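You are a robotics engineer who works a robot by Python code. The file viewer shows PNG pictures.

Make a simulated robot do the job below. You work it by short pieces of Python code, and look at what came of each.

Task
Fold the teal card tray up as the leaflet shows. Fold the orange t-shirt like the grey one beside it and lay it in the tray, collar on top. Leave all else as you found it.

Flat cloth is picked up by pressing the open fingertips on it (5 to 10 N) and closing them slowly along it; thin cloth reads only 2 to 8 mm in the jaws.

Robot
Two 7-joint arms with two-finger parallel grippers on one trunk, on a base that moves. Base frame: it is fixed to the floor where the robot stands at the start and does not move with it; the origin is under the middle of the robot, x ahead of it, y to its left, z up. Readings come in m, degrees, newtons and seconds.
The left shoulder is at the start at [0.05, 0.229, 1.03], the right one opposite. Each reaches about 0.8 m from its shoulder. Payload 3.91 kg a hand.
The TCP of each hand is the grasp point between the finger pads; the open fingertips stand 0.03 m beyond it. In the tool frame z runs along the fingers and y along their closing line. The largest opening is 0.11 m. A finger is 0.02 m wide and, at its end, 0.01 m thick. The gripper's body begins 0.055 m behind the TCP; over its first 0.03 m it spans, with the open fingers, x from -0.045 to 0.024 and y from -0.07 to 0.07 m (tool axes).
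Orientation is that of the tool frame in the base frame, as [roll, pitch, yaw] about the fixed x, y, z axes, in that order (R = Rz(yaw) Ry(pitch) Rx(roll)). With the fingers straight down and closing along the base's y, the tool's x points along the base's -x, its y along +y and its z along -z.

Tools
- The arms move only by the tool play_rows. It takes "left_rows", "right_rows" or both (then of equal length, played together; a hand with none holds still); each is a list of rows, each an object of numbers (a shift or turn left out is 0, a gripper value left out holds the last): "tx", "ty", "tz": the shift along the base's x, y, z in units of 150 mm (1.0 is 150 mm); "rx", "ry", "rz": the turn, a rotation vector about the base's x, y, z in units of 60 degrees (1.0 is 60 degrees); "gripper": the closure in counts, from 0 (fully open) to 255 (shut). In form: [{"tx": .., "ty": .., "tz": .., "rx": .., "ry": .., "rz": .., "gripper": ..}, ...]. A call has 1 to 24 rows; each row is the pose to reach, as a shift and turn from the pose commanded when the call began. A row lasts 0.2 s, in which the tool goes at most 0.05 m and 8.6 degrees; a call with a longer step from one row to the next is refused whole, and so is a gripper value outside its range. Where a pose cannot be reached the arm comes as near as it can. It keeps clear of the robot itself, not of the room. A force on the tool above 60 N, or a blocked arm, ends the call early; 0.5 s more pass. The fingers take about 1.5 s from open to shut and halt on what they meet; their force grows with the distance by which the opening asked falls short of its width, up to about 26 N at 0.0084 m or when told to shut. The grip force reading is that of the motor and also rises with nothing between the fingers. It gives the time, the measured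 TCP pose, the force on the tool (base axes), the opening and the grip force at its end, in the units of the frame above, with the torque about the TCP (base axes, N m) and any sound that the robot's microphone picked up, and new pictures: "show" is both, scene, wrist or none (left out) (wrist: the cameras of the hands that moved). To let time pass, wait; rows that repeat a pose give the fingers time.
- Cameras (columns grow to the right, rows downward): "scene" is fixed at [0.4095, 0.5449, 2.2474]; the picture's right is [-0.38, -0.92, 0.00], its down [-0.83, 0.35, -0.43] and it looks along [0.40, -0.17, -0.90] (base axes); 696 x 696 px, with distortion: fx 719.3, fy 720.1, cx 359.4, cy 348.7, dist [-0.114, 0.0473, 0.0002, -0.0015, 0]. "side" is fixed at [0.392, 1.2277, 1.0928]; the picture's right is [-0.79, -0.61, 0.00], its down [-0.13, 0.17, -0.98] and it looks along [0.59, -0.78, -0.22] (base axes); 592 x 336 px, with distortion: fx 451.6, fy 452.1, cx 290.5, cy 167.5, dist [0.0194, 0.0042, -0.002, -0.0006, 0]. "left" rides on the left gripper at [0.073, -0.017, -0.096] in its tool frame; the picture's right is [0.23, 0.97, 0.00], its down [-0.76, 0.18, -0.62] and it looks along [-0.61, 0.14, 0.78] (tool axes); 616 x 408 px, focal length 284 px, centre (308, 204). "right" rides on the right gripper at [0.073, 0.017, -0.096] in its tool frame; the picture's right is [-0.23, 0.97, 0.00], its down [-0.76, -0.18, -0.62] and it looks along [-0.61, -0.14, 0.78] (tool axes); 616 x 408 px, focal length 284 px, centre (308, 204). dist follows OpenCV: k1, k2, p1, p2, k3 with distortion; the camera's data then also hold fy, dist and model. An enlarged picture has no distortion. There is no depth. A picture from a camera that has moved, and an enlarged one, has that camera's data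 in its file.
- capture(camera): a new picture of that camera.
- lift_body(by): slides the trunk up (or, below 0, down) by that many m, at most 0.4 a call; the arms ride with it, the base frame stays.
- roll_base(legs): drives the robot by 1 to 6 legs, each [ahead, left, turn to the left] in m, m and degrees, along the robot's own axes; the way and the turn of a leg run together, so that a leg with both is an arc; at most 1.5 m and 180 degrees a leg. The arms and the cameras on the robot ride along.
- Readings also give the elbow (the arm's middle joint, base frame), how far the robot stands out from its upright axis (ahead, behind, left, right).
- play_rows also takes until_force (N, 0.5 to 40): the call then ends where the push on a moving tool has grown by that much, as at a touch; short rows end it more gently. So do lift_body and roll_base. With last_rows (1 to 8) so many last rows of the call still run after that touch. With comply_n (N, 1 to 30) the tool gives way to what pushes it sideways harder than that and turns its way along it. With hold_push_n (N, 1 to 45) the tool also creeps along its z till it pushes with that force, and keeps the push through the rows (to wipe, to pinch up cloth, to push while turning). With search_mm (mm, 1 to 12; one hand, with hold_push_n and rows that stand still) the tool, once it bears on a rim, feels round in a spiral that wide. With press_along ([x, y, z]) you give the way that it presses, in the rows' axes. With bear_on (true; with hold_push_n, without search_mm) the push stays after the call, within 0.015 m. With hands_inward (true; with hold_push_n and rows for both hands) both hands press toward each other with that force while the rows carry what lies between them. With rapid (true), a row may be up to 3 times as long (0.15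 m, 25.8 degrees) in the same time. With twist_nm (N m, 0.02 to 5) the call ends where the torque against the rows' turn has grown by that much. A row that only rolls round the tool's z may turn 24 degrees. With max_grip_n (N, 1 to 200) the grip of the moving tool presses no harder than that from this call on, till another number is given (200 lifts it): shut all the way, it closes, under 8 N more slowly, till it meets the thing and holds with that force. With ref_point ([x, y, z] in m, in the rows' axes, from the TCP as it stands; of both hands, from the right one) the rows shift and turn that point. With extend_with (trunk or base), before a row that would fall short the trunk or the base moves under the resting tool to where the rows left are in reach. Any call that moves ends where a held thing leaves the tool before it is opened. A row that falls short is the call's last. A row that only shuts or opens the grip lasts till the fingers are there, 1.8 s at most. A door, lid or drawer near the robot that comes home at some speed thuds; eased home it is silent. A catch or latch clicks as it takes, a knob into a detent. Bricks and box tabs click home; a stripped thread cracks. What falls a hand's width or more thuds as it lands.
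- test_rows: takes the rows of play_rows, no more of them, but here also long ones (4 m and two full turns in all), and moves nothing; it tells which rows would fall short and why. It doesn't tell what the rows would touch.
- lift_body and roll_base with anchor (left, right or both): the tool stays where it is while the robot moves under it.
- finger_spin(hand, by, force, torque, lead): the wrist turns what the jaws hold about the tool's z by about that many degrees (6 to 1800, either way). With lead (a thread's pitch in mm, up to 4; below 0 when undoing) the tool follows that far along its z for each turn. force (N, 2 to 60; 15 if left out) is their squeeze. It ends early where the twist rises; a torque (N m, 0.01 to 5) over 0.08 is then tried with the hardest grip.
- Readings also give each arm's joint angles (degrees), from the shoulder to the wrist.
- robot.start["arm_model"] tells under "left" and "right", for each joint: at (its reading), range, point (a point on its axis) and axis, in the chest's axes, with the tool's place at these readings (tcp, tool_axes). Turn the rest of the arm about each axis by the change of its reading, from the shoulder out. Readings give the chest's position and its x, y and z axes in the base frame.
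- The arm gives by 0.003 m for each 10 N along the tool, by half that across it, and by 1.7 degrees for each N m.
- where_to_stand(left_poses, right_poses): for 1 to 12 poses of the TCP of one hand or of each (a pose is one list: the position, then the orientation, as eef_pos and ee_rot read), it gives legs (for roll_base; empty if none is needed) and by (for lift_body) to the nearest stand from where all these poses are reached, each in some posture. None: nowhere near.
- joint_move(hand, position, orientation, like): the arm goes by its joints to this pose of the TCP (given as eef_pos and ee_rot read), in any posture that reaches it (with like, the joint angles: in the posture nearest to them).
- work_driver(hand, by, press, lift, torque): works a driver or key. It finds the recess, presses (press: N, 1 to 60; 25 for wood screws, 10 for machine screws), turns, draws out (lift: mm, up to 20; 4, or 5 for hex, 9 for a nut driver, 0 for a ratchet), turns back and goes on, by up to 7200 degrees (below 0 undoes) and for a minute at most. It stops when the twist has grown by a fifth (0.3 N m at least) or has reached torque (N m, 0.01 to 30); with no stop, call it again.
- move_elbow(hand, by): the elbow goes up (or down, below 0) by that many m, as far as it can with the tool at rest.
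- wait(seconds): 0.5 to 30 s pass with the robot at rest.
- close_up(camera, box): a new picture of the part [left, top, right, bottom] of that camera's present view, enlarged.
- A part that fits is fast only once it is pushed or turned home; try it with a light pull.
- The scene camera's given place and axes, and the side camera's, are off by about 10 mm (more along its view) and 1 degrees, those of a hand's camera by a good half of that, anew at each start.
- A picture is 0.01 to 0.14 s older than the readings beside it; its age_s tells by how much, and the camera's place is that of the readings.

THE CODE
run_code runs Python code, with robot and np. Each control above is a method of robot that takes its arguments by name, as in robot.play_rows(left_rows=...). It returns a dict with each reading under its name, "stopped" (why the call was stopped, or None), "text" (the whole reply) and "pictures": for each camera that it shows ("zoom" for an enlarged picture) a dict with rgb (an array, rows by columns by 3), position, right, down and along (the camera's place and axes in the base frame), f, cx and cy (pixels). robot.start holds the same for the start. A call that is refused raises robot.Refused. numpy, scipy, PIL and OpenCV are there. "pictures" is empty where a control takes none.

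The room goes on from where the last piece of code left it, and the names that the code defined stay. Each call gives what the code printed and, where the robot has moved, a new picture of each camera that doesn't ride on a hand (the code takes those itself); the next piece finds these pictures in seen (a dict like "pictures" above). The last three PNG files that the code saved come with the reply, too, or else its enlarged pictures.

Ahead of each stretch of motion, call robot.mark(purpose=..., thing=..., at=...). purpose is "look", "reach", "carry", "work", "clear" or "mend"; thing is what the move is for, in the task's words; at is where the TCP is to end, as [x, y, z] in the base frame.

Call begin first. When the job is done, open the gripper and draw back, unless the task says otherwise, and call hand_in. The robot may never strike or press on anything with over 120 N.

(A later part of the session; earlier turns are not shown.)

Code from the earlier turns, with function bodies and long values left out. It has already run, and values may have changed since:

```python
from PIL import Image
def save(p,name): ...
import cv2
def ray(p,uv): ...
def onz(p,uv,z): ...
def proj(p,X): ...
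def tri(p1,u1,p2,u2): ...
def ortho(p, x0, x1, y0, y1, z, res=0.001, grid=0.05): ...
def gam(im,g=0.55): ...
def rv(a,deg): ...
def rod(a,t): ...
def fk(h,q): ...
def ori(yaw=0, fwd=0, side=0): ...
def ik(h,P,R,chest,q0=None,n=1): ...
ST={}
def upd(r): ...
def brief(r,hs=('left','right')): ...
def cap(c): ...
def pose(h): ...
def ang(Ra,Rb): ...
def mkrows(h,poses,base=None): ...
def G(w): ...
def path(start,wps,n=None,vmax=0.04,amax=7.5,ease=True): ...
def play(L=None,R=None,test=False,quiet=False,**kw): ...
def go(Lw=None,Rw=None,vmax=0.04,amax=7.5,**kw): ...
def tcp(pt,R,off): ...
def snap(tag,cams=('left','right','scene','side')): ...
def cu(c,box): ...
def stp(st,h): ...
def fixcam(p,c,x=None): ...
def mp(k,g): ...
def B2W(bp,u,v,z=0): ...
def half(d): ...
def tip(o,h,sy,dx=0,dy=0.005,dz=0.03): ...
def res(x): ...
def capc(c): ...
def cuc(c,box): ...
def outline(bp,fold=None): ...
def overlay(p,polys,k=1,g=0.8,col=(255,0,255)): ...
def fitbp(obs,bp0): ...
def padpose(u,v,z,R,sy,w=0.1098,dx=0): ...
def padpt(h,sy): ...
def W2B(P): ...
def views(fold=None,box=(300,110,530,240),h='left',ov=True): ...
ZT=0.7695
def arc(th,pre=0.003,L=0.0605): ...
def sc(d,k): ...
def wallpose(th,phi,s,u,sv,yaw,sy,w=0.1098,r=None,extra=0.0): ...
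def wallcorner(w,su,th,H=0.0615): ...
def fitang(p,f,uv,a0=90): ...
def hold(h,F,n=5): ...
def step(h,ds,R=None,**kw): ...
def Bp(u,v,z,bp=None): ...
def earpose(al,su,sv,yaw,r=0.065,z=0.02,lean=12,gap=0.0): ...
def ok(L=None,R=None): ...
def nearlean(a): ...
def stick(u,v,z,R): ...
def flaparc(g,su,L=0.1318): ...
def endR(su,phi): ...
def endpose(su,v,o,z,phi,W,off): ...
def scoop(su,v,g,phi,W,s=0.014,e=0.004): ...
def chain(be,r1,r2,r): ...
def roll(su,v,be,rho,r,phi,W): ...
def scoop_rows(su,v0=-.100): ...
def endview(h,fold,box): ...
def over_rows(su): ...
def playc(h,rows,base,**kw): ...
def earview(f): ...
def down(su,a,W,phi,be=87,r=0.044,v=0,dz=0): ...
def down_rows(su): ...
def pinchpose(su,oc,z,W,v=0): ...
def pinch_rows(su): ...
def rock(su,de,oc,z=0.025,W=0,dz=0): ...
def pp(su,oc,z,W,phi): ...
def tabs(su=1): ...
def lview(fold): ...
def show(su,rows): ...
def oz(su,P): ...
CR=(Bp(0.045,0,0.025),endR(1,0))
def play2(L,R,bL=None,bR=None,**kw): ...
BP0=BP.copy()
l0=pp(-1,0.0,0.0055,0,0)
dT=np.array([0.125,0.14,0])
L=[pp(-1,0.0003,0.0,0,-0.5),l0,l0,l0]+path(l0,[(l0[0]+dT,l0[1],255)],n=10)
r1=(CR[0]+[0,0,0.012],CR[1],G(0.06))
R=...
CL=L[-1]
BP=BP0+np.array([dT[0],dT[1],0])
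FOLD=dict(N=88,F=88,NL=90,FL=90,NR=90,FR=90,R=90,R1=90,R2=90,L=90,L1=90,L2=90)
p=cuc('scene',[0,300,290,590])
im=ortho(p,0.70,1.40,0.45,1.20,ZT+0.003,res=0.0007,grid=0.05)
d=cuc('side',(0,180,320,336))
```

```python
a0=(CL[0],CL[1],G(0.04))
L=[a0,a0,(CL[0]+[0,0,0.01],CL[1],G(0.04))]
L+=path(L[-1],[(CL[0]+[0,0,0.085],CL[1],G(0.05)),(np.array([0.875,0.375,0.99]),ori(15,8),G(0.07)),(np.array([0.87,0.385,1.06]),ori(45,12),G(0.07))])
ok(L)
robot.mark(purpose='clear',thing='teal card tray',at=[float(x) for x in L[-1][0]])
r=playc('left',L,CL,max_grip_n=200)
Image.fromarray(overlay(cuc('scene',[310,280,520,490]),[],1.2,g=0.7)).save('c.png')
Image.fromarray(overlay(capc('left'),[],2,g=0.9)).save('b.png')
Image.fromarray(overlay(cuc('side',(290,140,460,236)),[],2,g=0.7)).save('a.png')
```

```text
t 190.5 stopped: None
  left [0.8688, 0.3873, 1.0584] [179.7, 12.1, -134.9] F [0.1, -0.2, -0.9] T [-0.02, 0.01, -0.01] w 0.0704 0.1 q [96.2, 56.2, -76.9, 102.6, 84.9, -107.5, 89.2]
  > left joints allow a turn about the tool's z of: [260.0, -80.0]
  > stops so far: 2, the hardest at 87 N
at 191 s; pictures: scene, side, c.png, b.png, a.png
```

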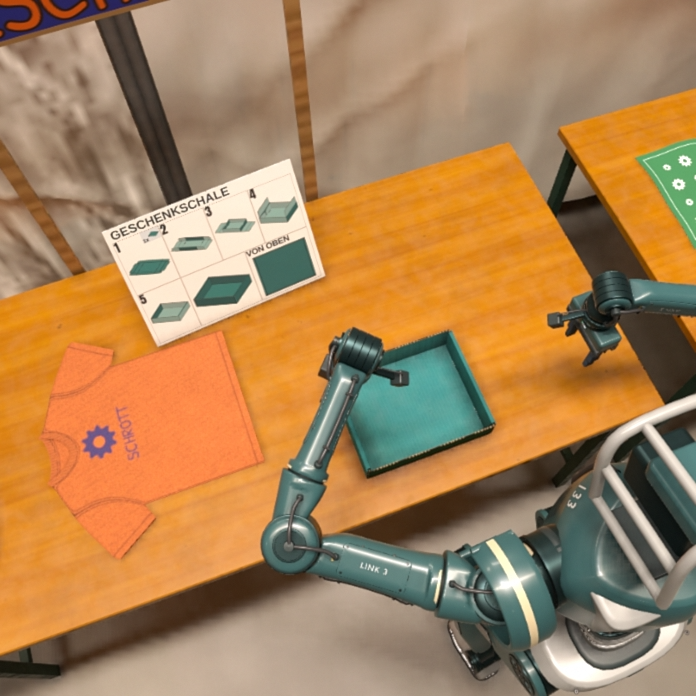

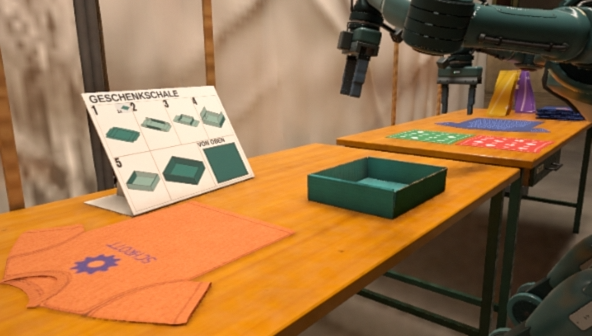

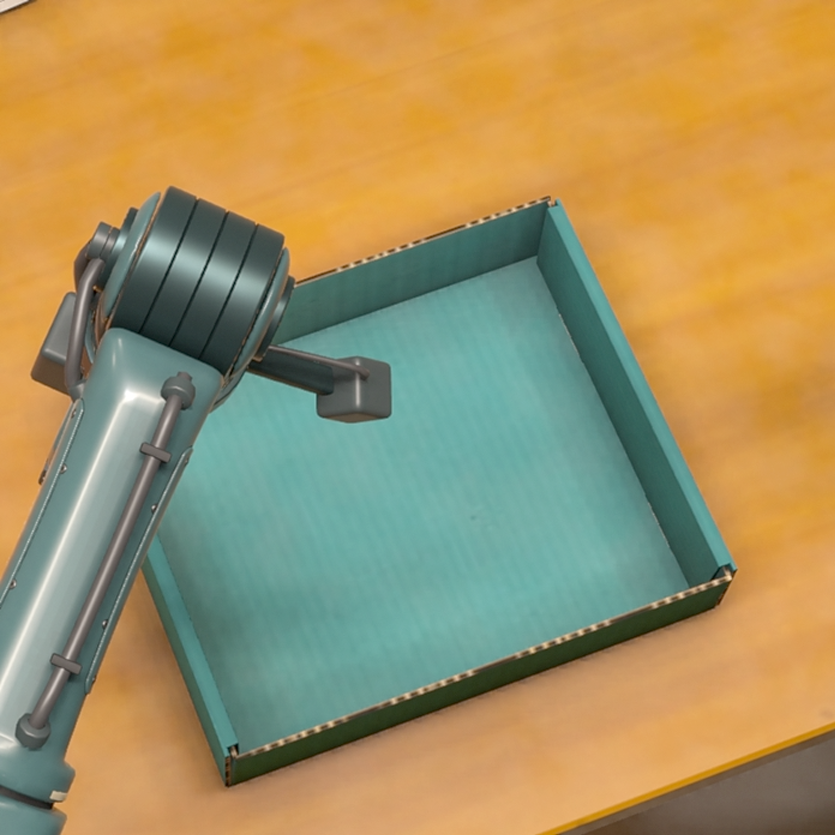

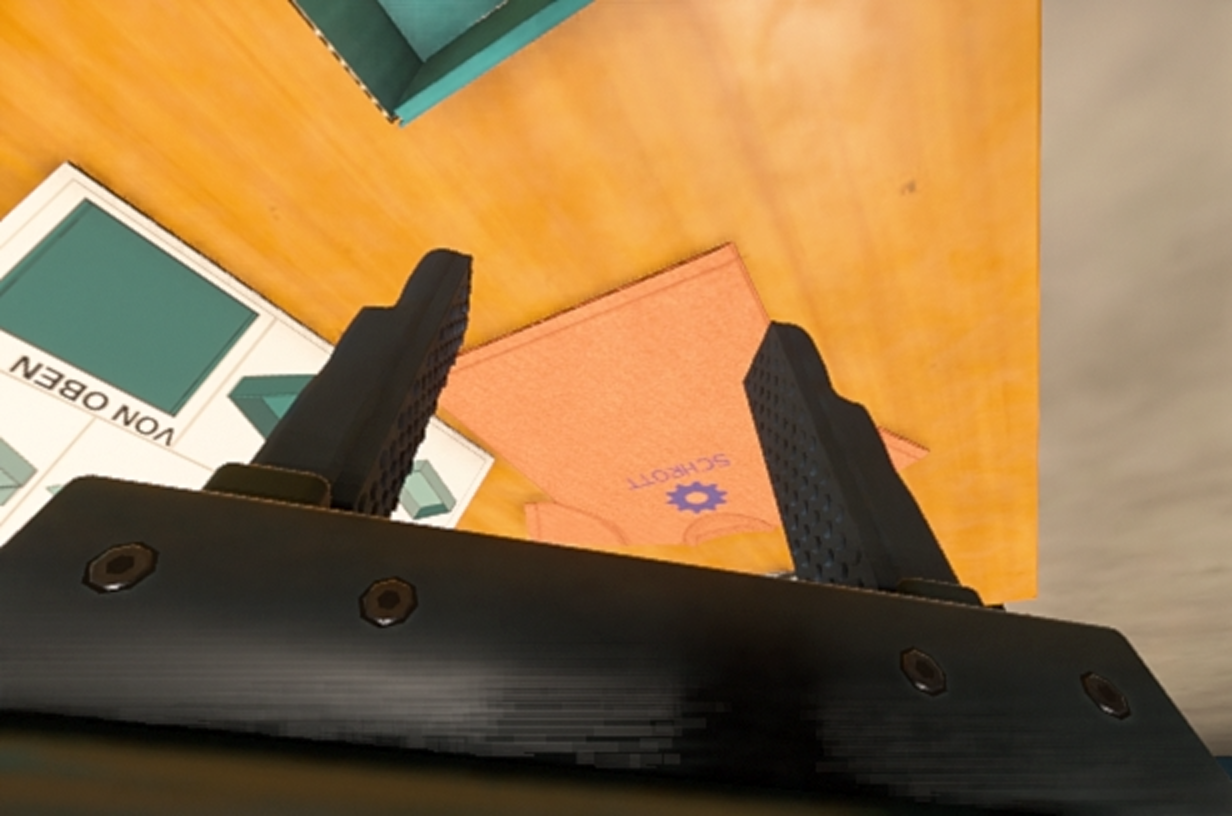

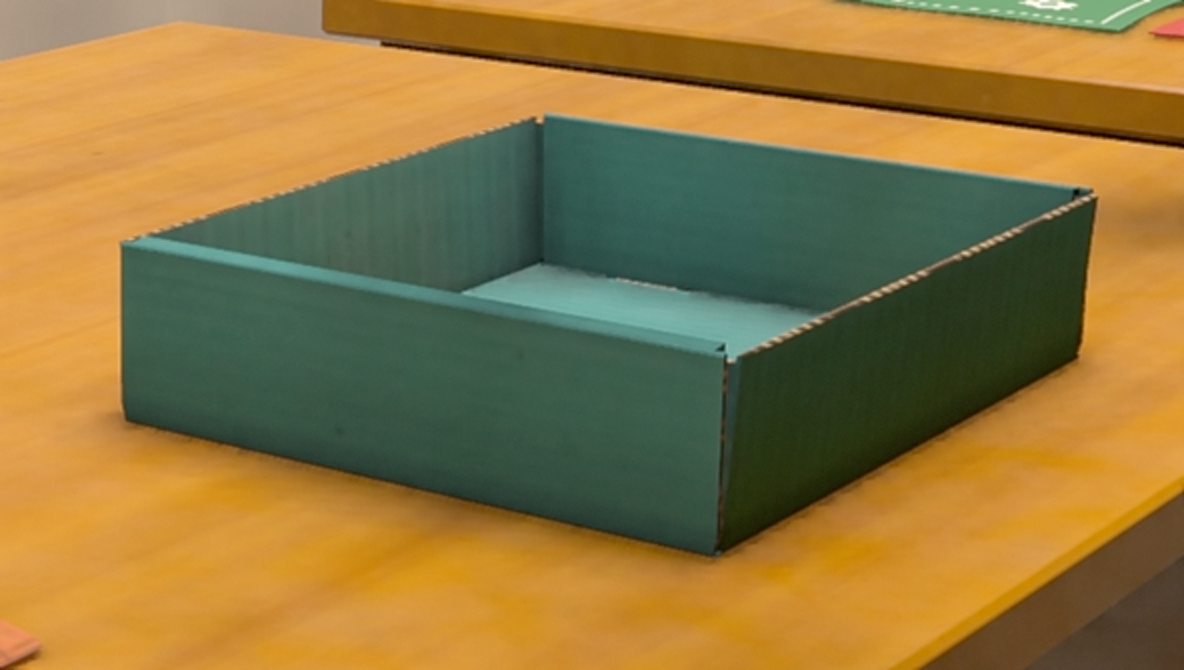

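```python
d=cuc('side',(440,40,592,336));im=cv2.resize(gam(d['rgb'],0.7),None,fx=1.5,fy=1.5)
for x in np.arange(0.40,0.76,0.05):
    for z in np.arange(0.3,1.06,0.05):
        u=proj(d,[[x,0.13,z]])[0]*1.5
        if 0<u[0]<im.shape[1] and 0<u[1]<im.shape[0]:
            cv2.circle(im,(int(u[0]),int(u[1])),2,(255,0,255),-1)
            if abs(round(z*10)-z*10)<1e-6 and abs(round(x*10)-x*10)<1e-6: cv2.putText(im,'%.1f,%.1f'%(x,z),(int(u[0])+2,int(u[1])-2),0,0.4,(255,255,255),1)
Image.fromarray(im).save('a.png')
print(ST['left_elbow'],ST['right_elbow'])
```

```text
[0.6367, 0.5573, 1.1556] [0.6713, -0.361, 1.1085]
at 191 s; pictures: a.png
```

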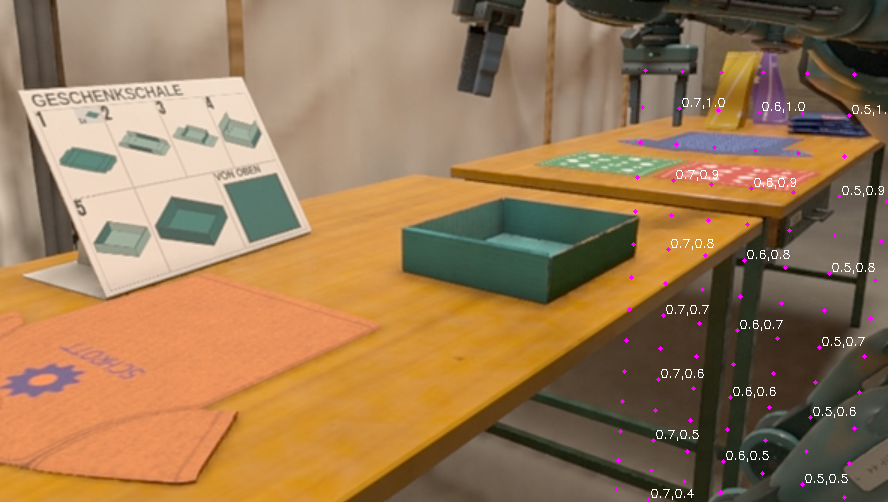

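```python
tgt=np.array([0.525,0.775]);x0,y0,h0=ST['robot x, y, heading'];turn=-2.9-h0
d=rv([0,0,1],-(h0+turn/2))@np.r_[tgt-[x0,y0],0]
print(d,turn)
robot.mark(purpose='reach',thing='orange t-shirt',at=[1.01,1.055,1.058])
r=upd(robot.roll_base(legs=[[float(d[0]),float(d[1]),float(turn)]]));brief(r);print(ST['robot x, y, heading'],ST['chest position'])
GL=capc('left')
Image.fromarray(overlay(GL,[],2,g=0.9)).save('b.png')
```

```text
[0.1108 0.6962 0.    ] -3.0
t 197.0 stopped: None
  left [1.0102, 1.0541, 1.0593] [179.7, 12.1, -137.9] F [-0.9, -0.5, -0.5] T [0.02, 0.01, 0.0] w 0.0704 0.1 q [96.2, 56.3, -76.8, 102.6, 85.0, -107.5, 89.0]
  right [0.918, 0.5739, 0.9803] [-179.8, 0.1, 85.4] F [0.4, 0.0, -0.2] T [0.02, -0.01, -0.04] w 0.0605 0.0 q [84.1, 47.3, -75.0, 115.6, -88.8, 101.4, -20.4]
  > stops so far: 2, the hardest at 87 N
[0.5229, 0.7719, -2.9] [0.5266, 0.7718, 1.1283]
at 197 s; pictures: scene, side, b.png
```

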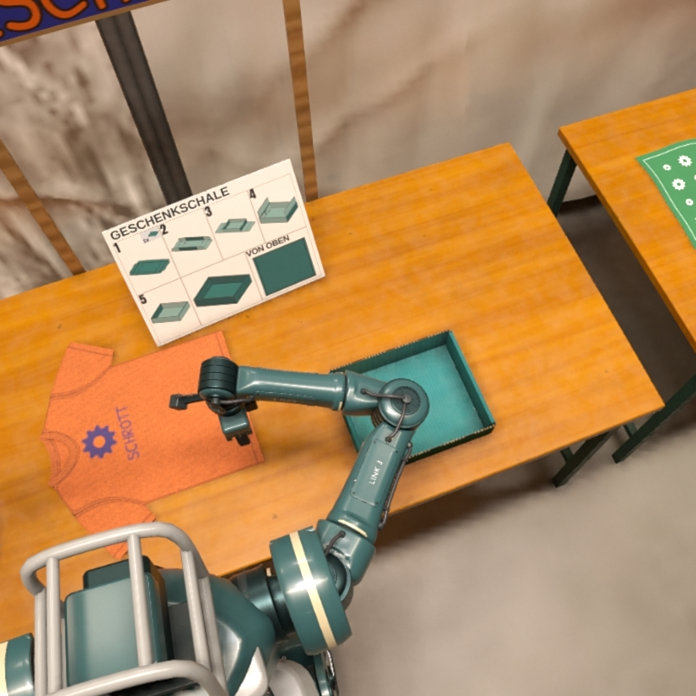

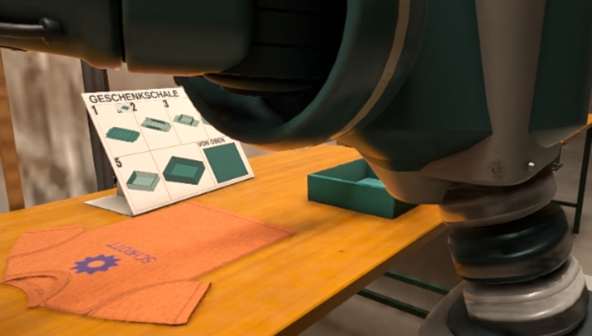

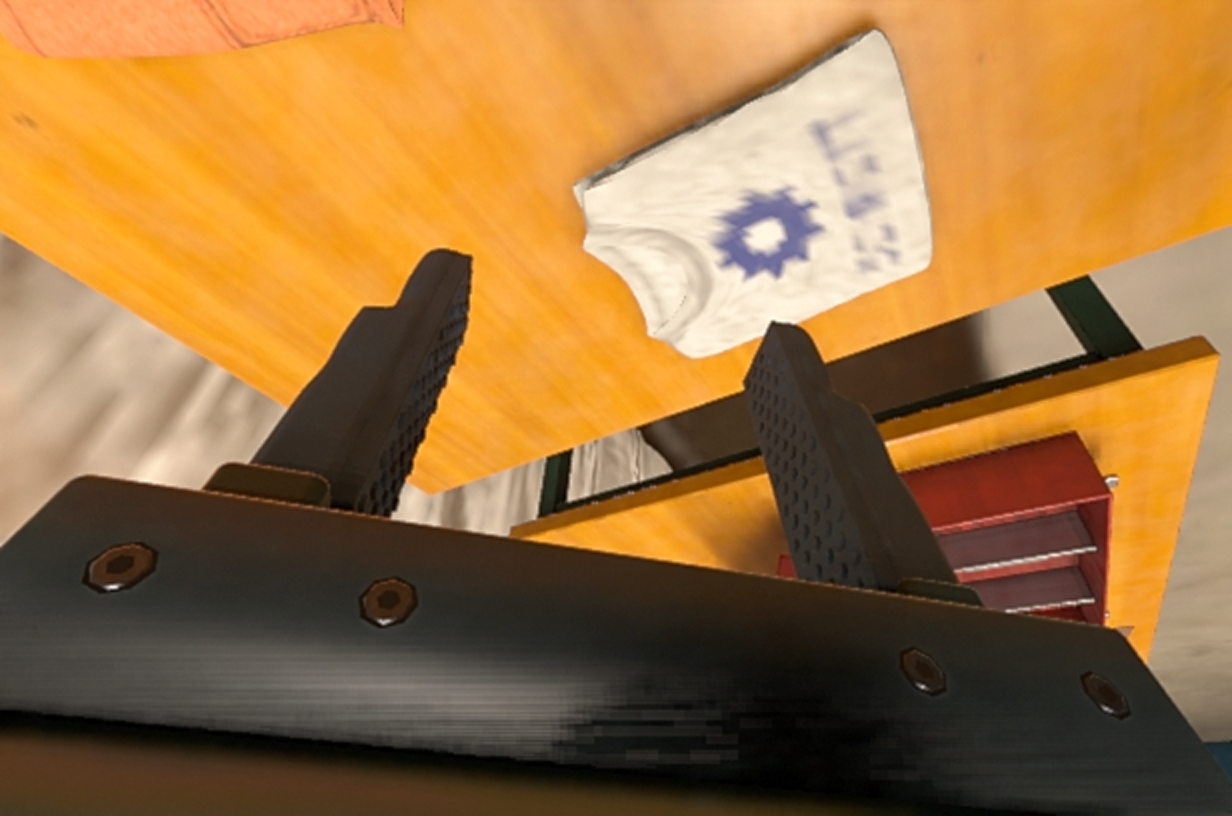

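```python
GZ=cuc('left',(270,0,480,190))
Image.fromarray(overlay(GZ,[],1.6,g=1.3)).save('b.png')
im=ortho(GZ,0.88,1.26,1.02,1.40,ZT+0.012,res=0.0004,grid=0.02)
Image.fromarray(gam(im,1.3)).save('a.png')
GZ2=cuc('left',(280,10,450,110));Image.fromarray(overlay(GZ2,[],2,g=1.0)).save('c.png')
print(GZ['position'])
```

```text
[0.9531 0.9845 1.1356]
at 197 s; pictures: b.png, a.png, c.png
```

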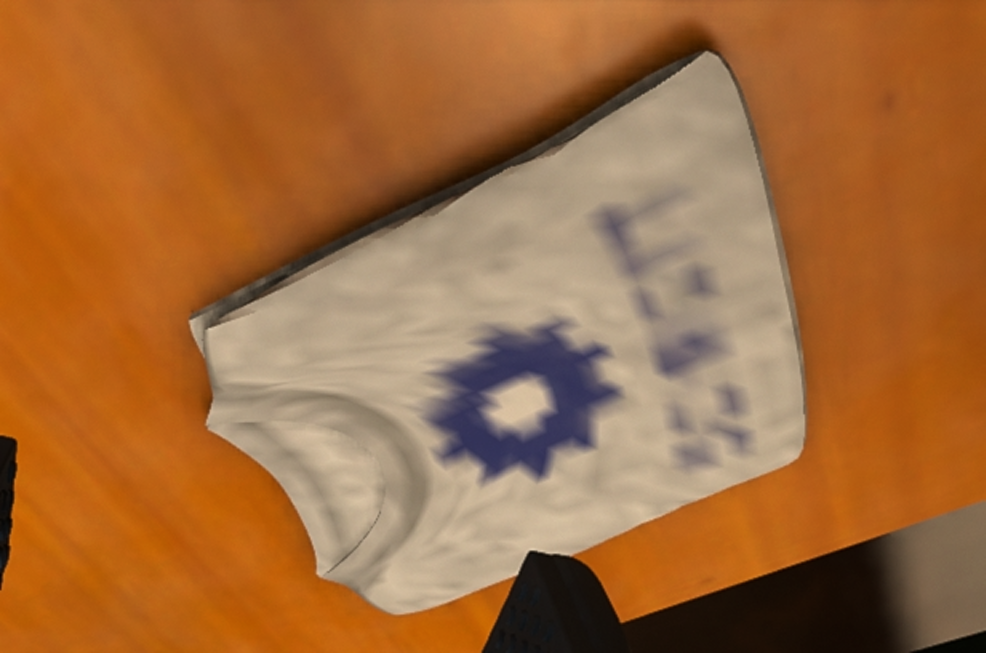

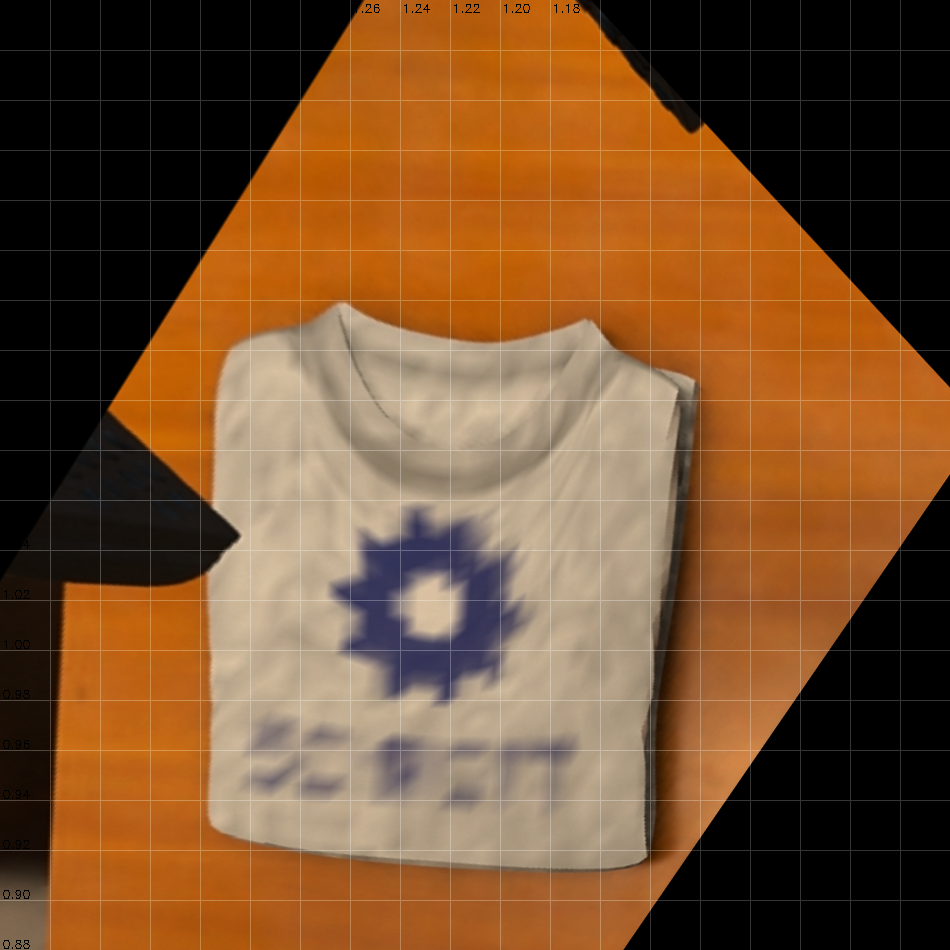

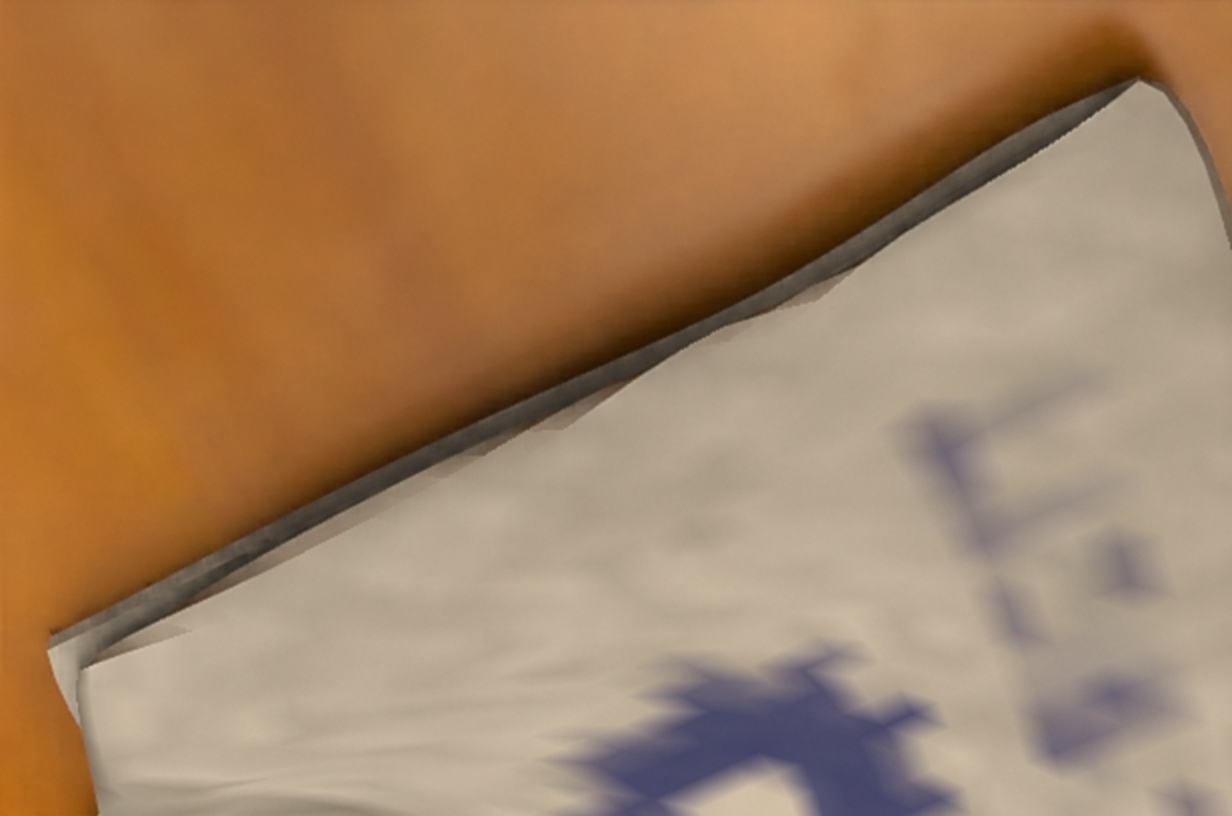

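```python
Image.fromarray(overlay(cuc('side',(140,270,240,330)),[],2,g=0.8)).save('a.png')
Image.fromarray(overlay(cuc('side',(0,255,100,315)),[],2,g=0.8)).save('b.png')
Image.fromarray(overlay(capc('right'),[],2,g=0.9)).save('c.png')
```

```text
at 197 s; pictures: a.png, b.png, c.png
```

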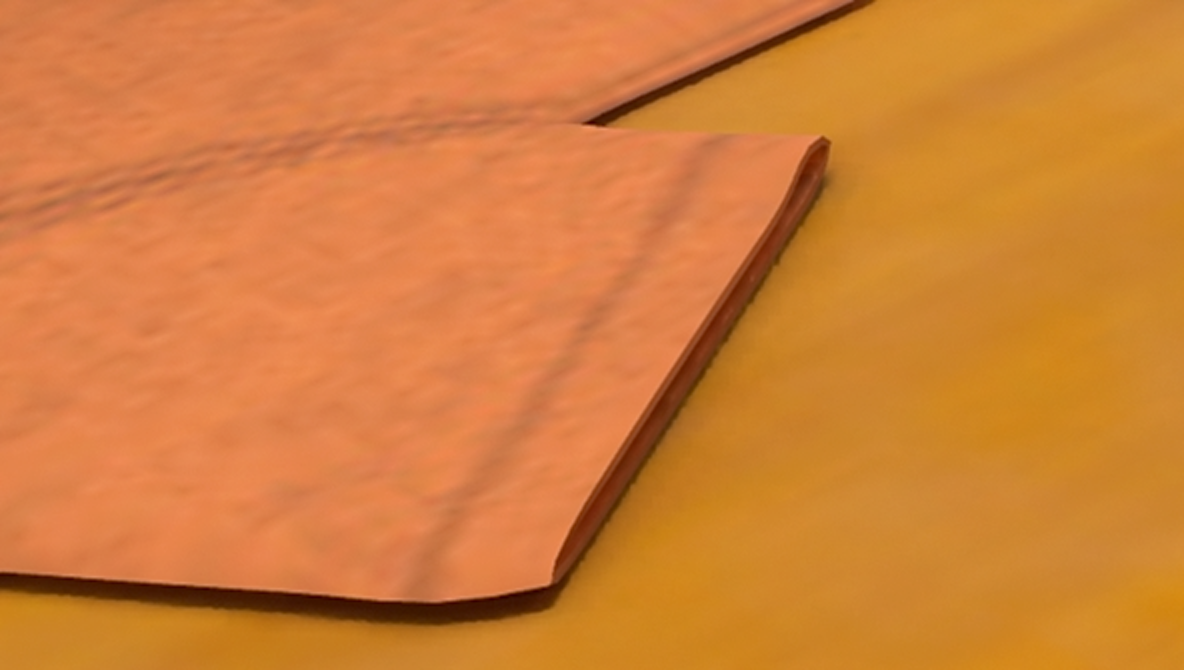

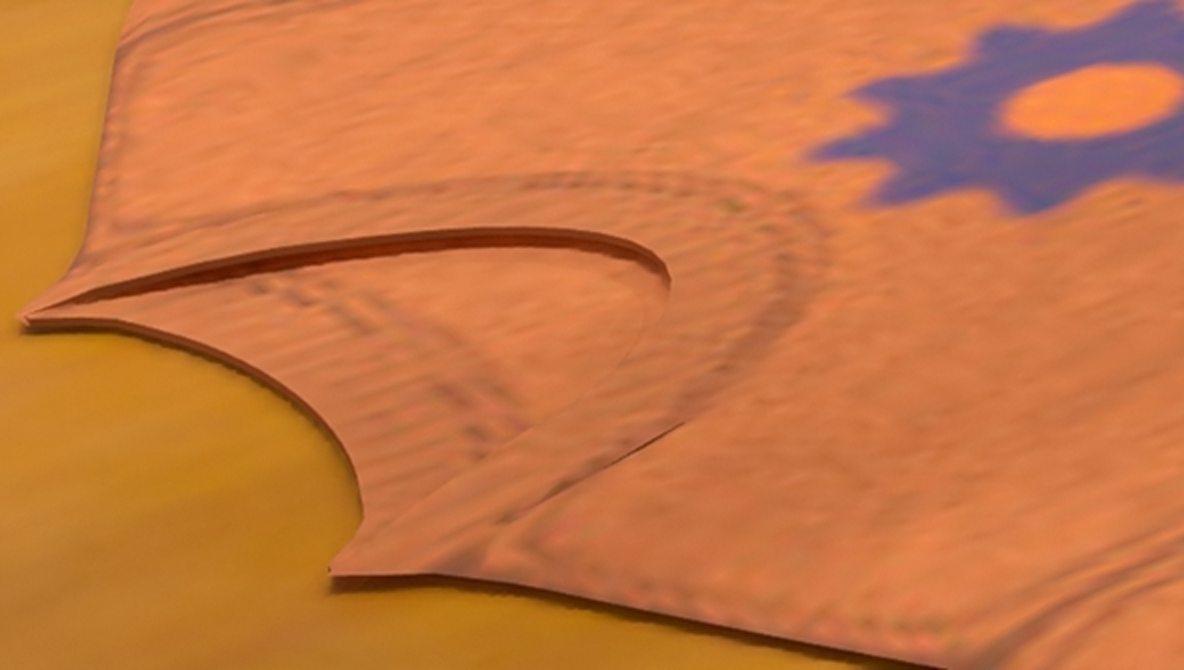

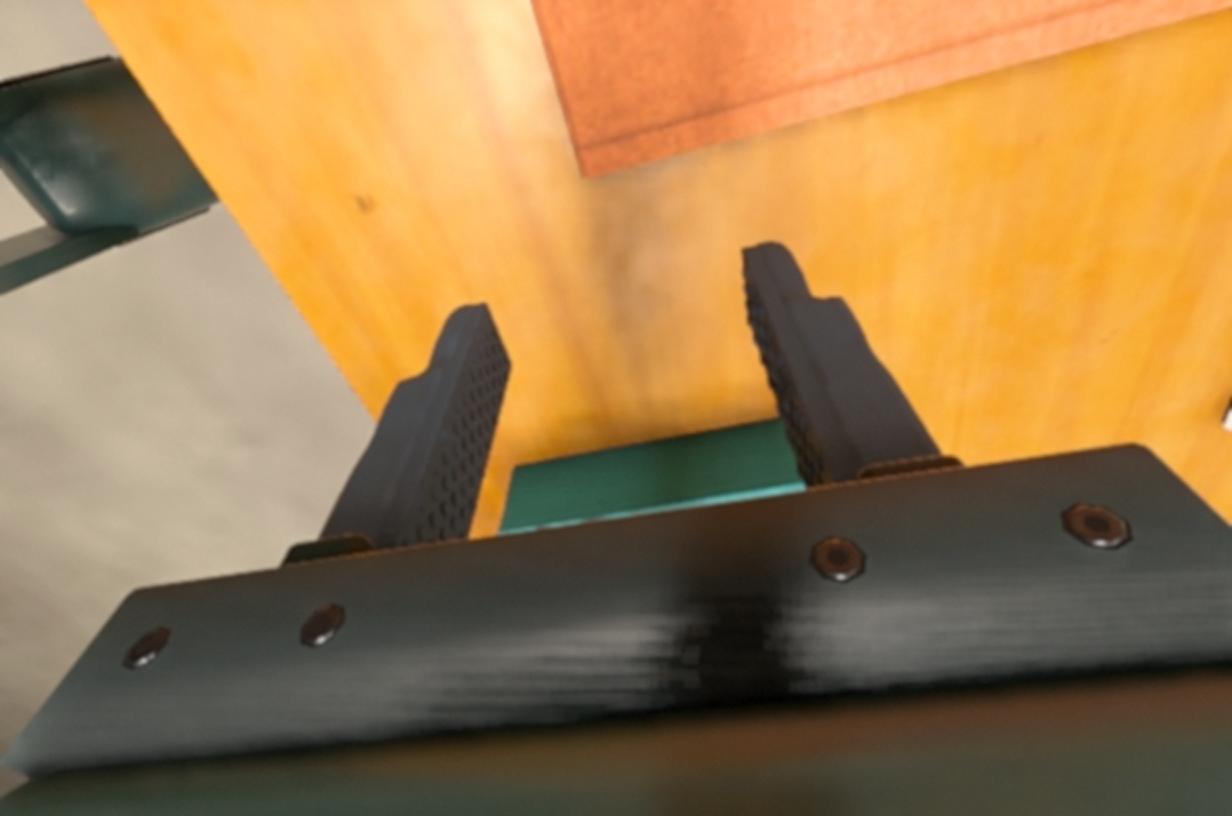

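```python
SHO=np.array([1.0575,0.5485]);SHA=-2.9
def Sp(t,s,z=0,o=None,a=None):
    o=SHO if o is None else o;a=SHA if a is None else a
    v=rv([0,0,1],a)@np.array([t,s,0]);return np.array([o[0]+v[0],o[1]+v[1],ZT+z])
half=[(0.165,0),(0.166,0.26),(0.204,0.245),(0.259,0.336),(0.142,0.405),(0.066,0.434),(0.055,0.447),(0,0.432)]
SHP=half+[(-t,s) for t,s in half[::-1]]
poly=[np.array([Sp(t,s,0.003) for t,s in SHP])]
Image.fromarray(overlay(capc('right'),poly,2,g=0.9)).save('a.png')
Image.fromarray(overlay(cuc('side',(0,180,320,336)),poly,2,g=0.9)).save('b.png')
Image.fromarray(overlay(cuc('left',(0,0,260,80)),poly,2,g=0.9)).save('c.png')
def cp(t,s,z,tilt=0,W=None,yaw=-90):
    """fingertip centre at shirt coords; tilt>0: tips lead toward +t (away from robot)"""
    R=rv([0,0,1],SHA)@rv([0,1,0],-tilt)@ori(yaw)
    return (tcp(Sp(t,s,z),R,[0,0,0.03]),R,None if W is None else G(W))
print(cp(0,0,0,20)[1][:,2])
for h,s in(('left',0.403),('right',0.017)):
    ps=[cp(-0.09,s,0.06),cp(-0.09,s,0.0),cp(0.08,s,0.18),cp(-0.05,s,0.08,15),cp(-0.16,s,0.008,25)]
    print(robot.test_rows(**{h+'_rows':mkrows(h,ps)})['text'])
```

```text
[ 0.3416 -0.0173 -0.9397]
every row is in reach
every row is in reach
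at 197 s; pictures: scene, side, a.png, b.png, c.png
```

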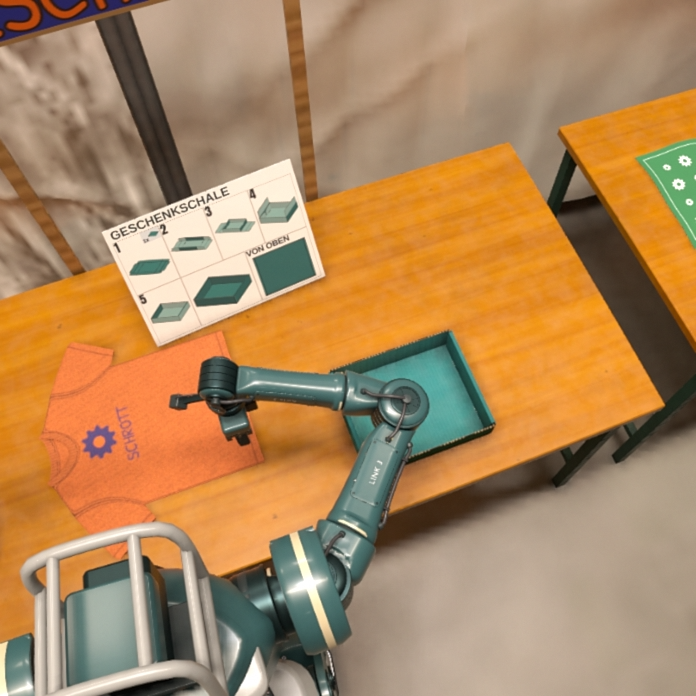

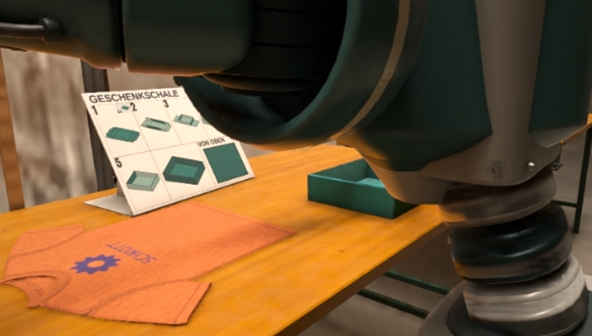

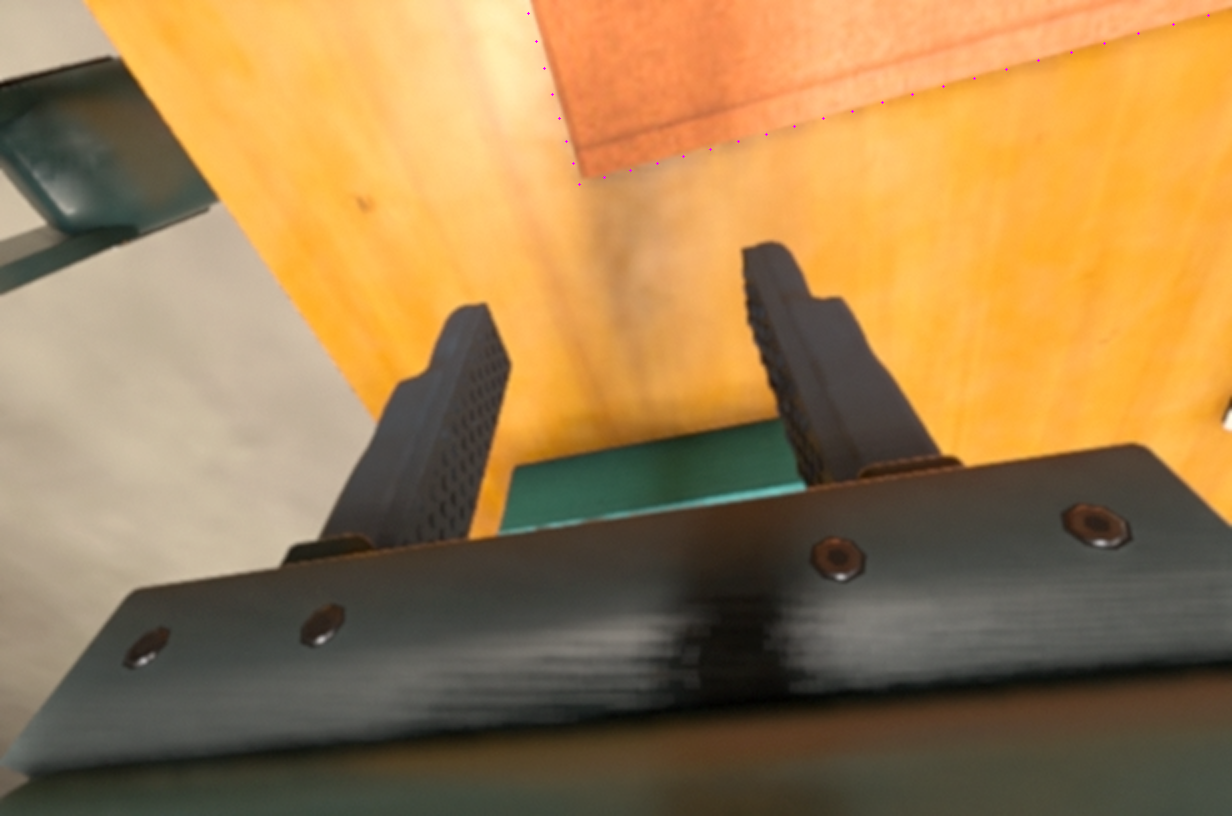

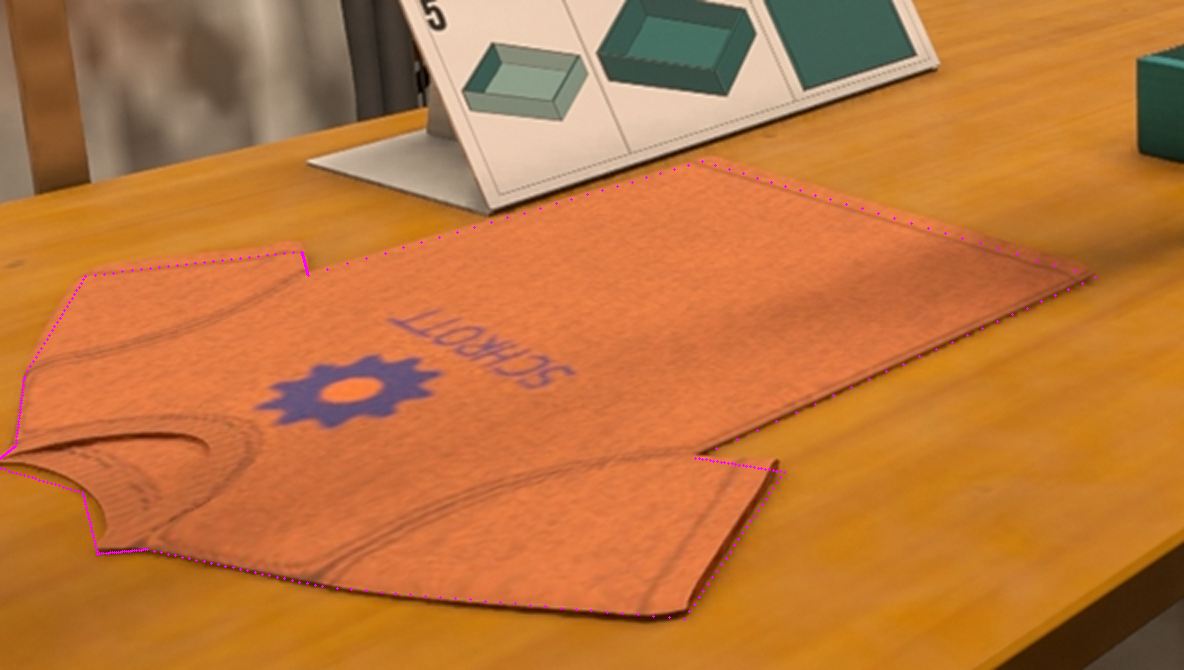

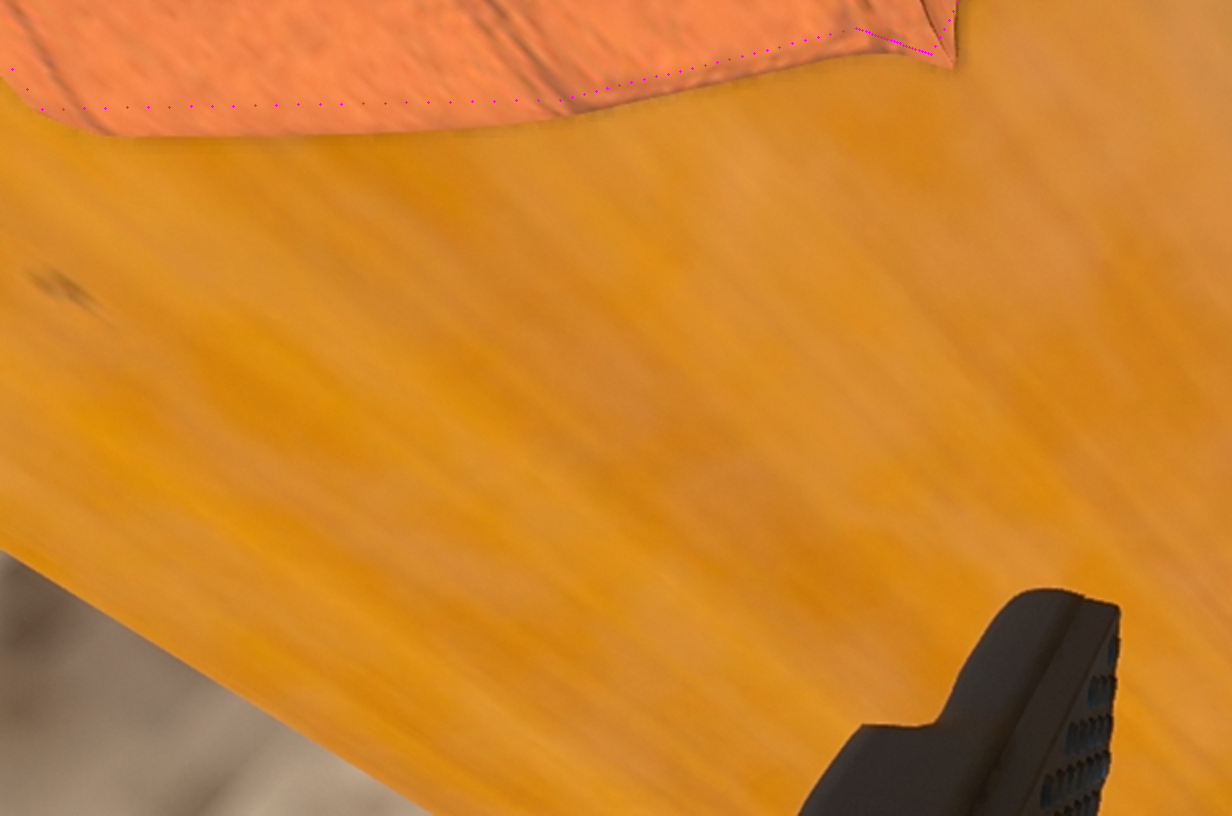

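```python
SHO=np.array([1.0595,0.5495])
WP=0.045;TF=0.09;SL,SR=0.404,0.018
Lw=[cp(-TF+0.005,SL+0.03,0.14,0,WP,yaw=-40),cp(-TF,SL,0.045,0,WP),cp(-TF,SL,0.014,0,WP)]
Rw=[cp(-TF,SR,0.06,0,WP),cp(-TF,SR,0.014,0,WP)]
L=path(pose('left'),Lw);R=path(pose('right'),Rw,n=len(L));print(len(L),len(R));ok(L,R)
robot.mark(purpose='reach',thing='orange t-shirt: near fold line at shoulder and hem',at=[float(x) for x in L[-1][0]])
r=play(L,R);CL=L[-1];CR=R[-1]
poly=[np.array([Sp(t,s,0.005) for t,s in SHP]),np.array([Sp(-TF,0,0.006),Sp(-TF,0.43,0.006)])]
Image.fromarray(overlay(capc('right'),poly,2,g=0.9)).save('a.png')
Image.fromarray(overlay(cuc('side',(0,180,320,336)),poly,2,g=0.9)).save('b.png')
Image.fromarray(overlay(capc('left'),poly,2,g=0.9)).save('c.png')
```

```text
22 22
t 201.9 stopped: None
  left [0.9898, 0.9557, 0.8127] [-179.8, -0.1, 86.9] F [0.4, -0.6, 0.1] T [0.01, 0.04, -0.01] w 0.045 0.0 q [72.1, 45.7, -89.0, 99.4, 75.6, -80.6, -35.4]
  right [0.9709, 0.5702, 0.8128] [179.9, -0.2, 86.9] F [-1.1, -0.2, 0.6] T [0.03, -0.02, -0.02] w 0.0452 0.1 q [68.7, 41.6, -84.4, 99.1, -107.1, 83.7, -32.1]
  > left joints allow a turn about the tool's z of: [130.0, -210.0]
  > right joints allow a turn about the tool's z of: [210.0, -140.0]
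  > stops so far: 2, the hardest at 87 N
at 202 s; pictures: scene, side, a.png, b.png, c.png
```

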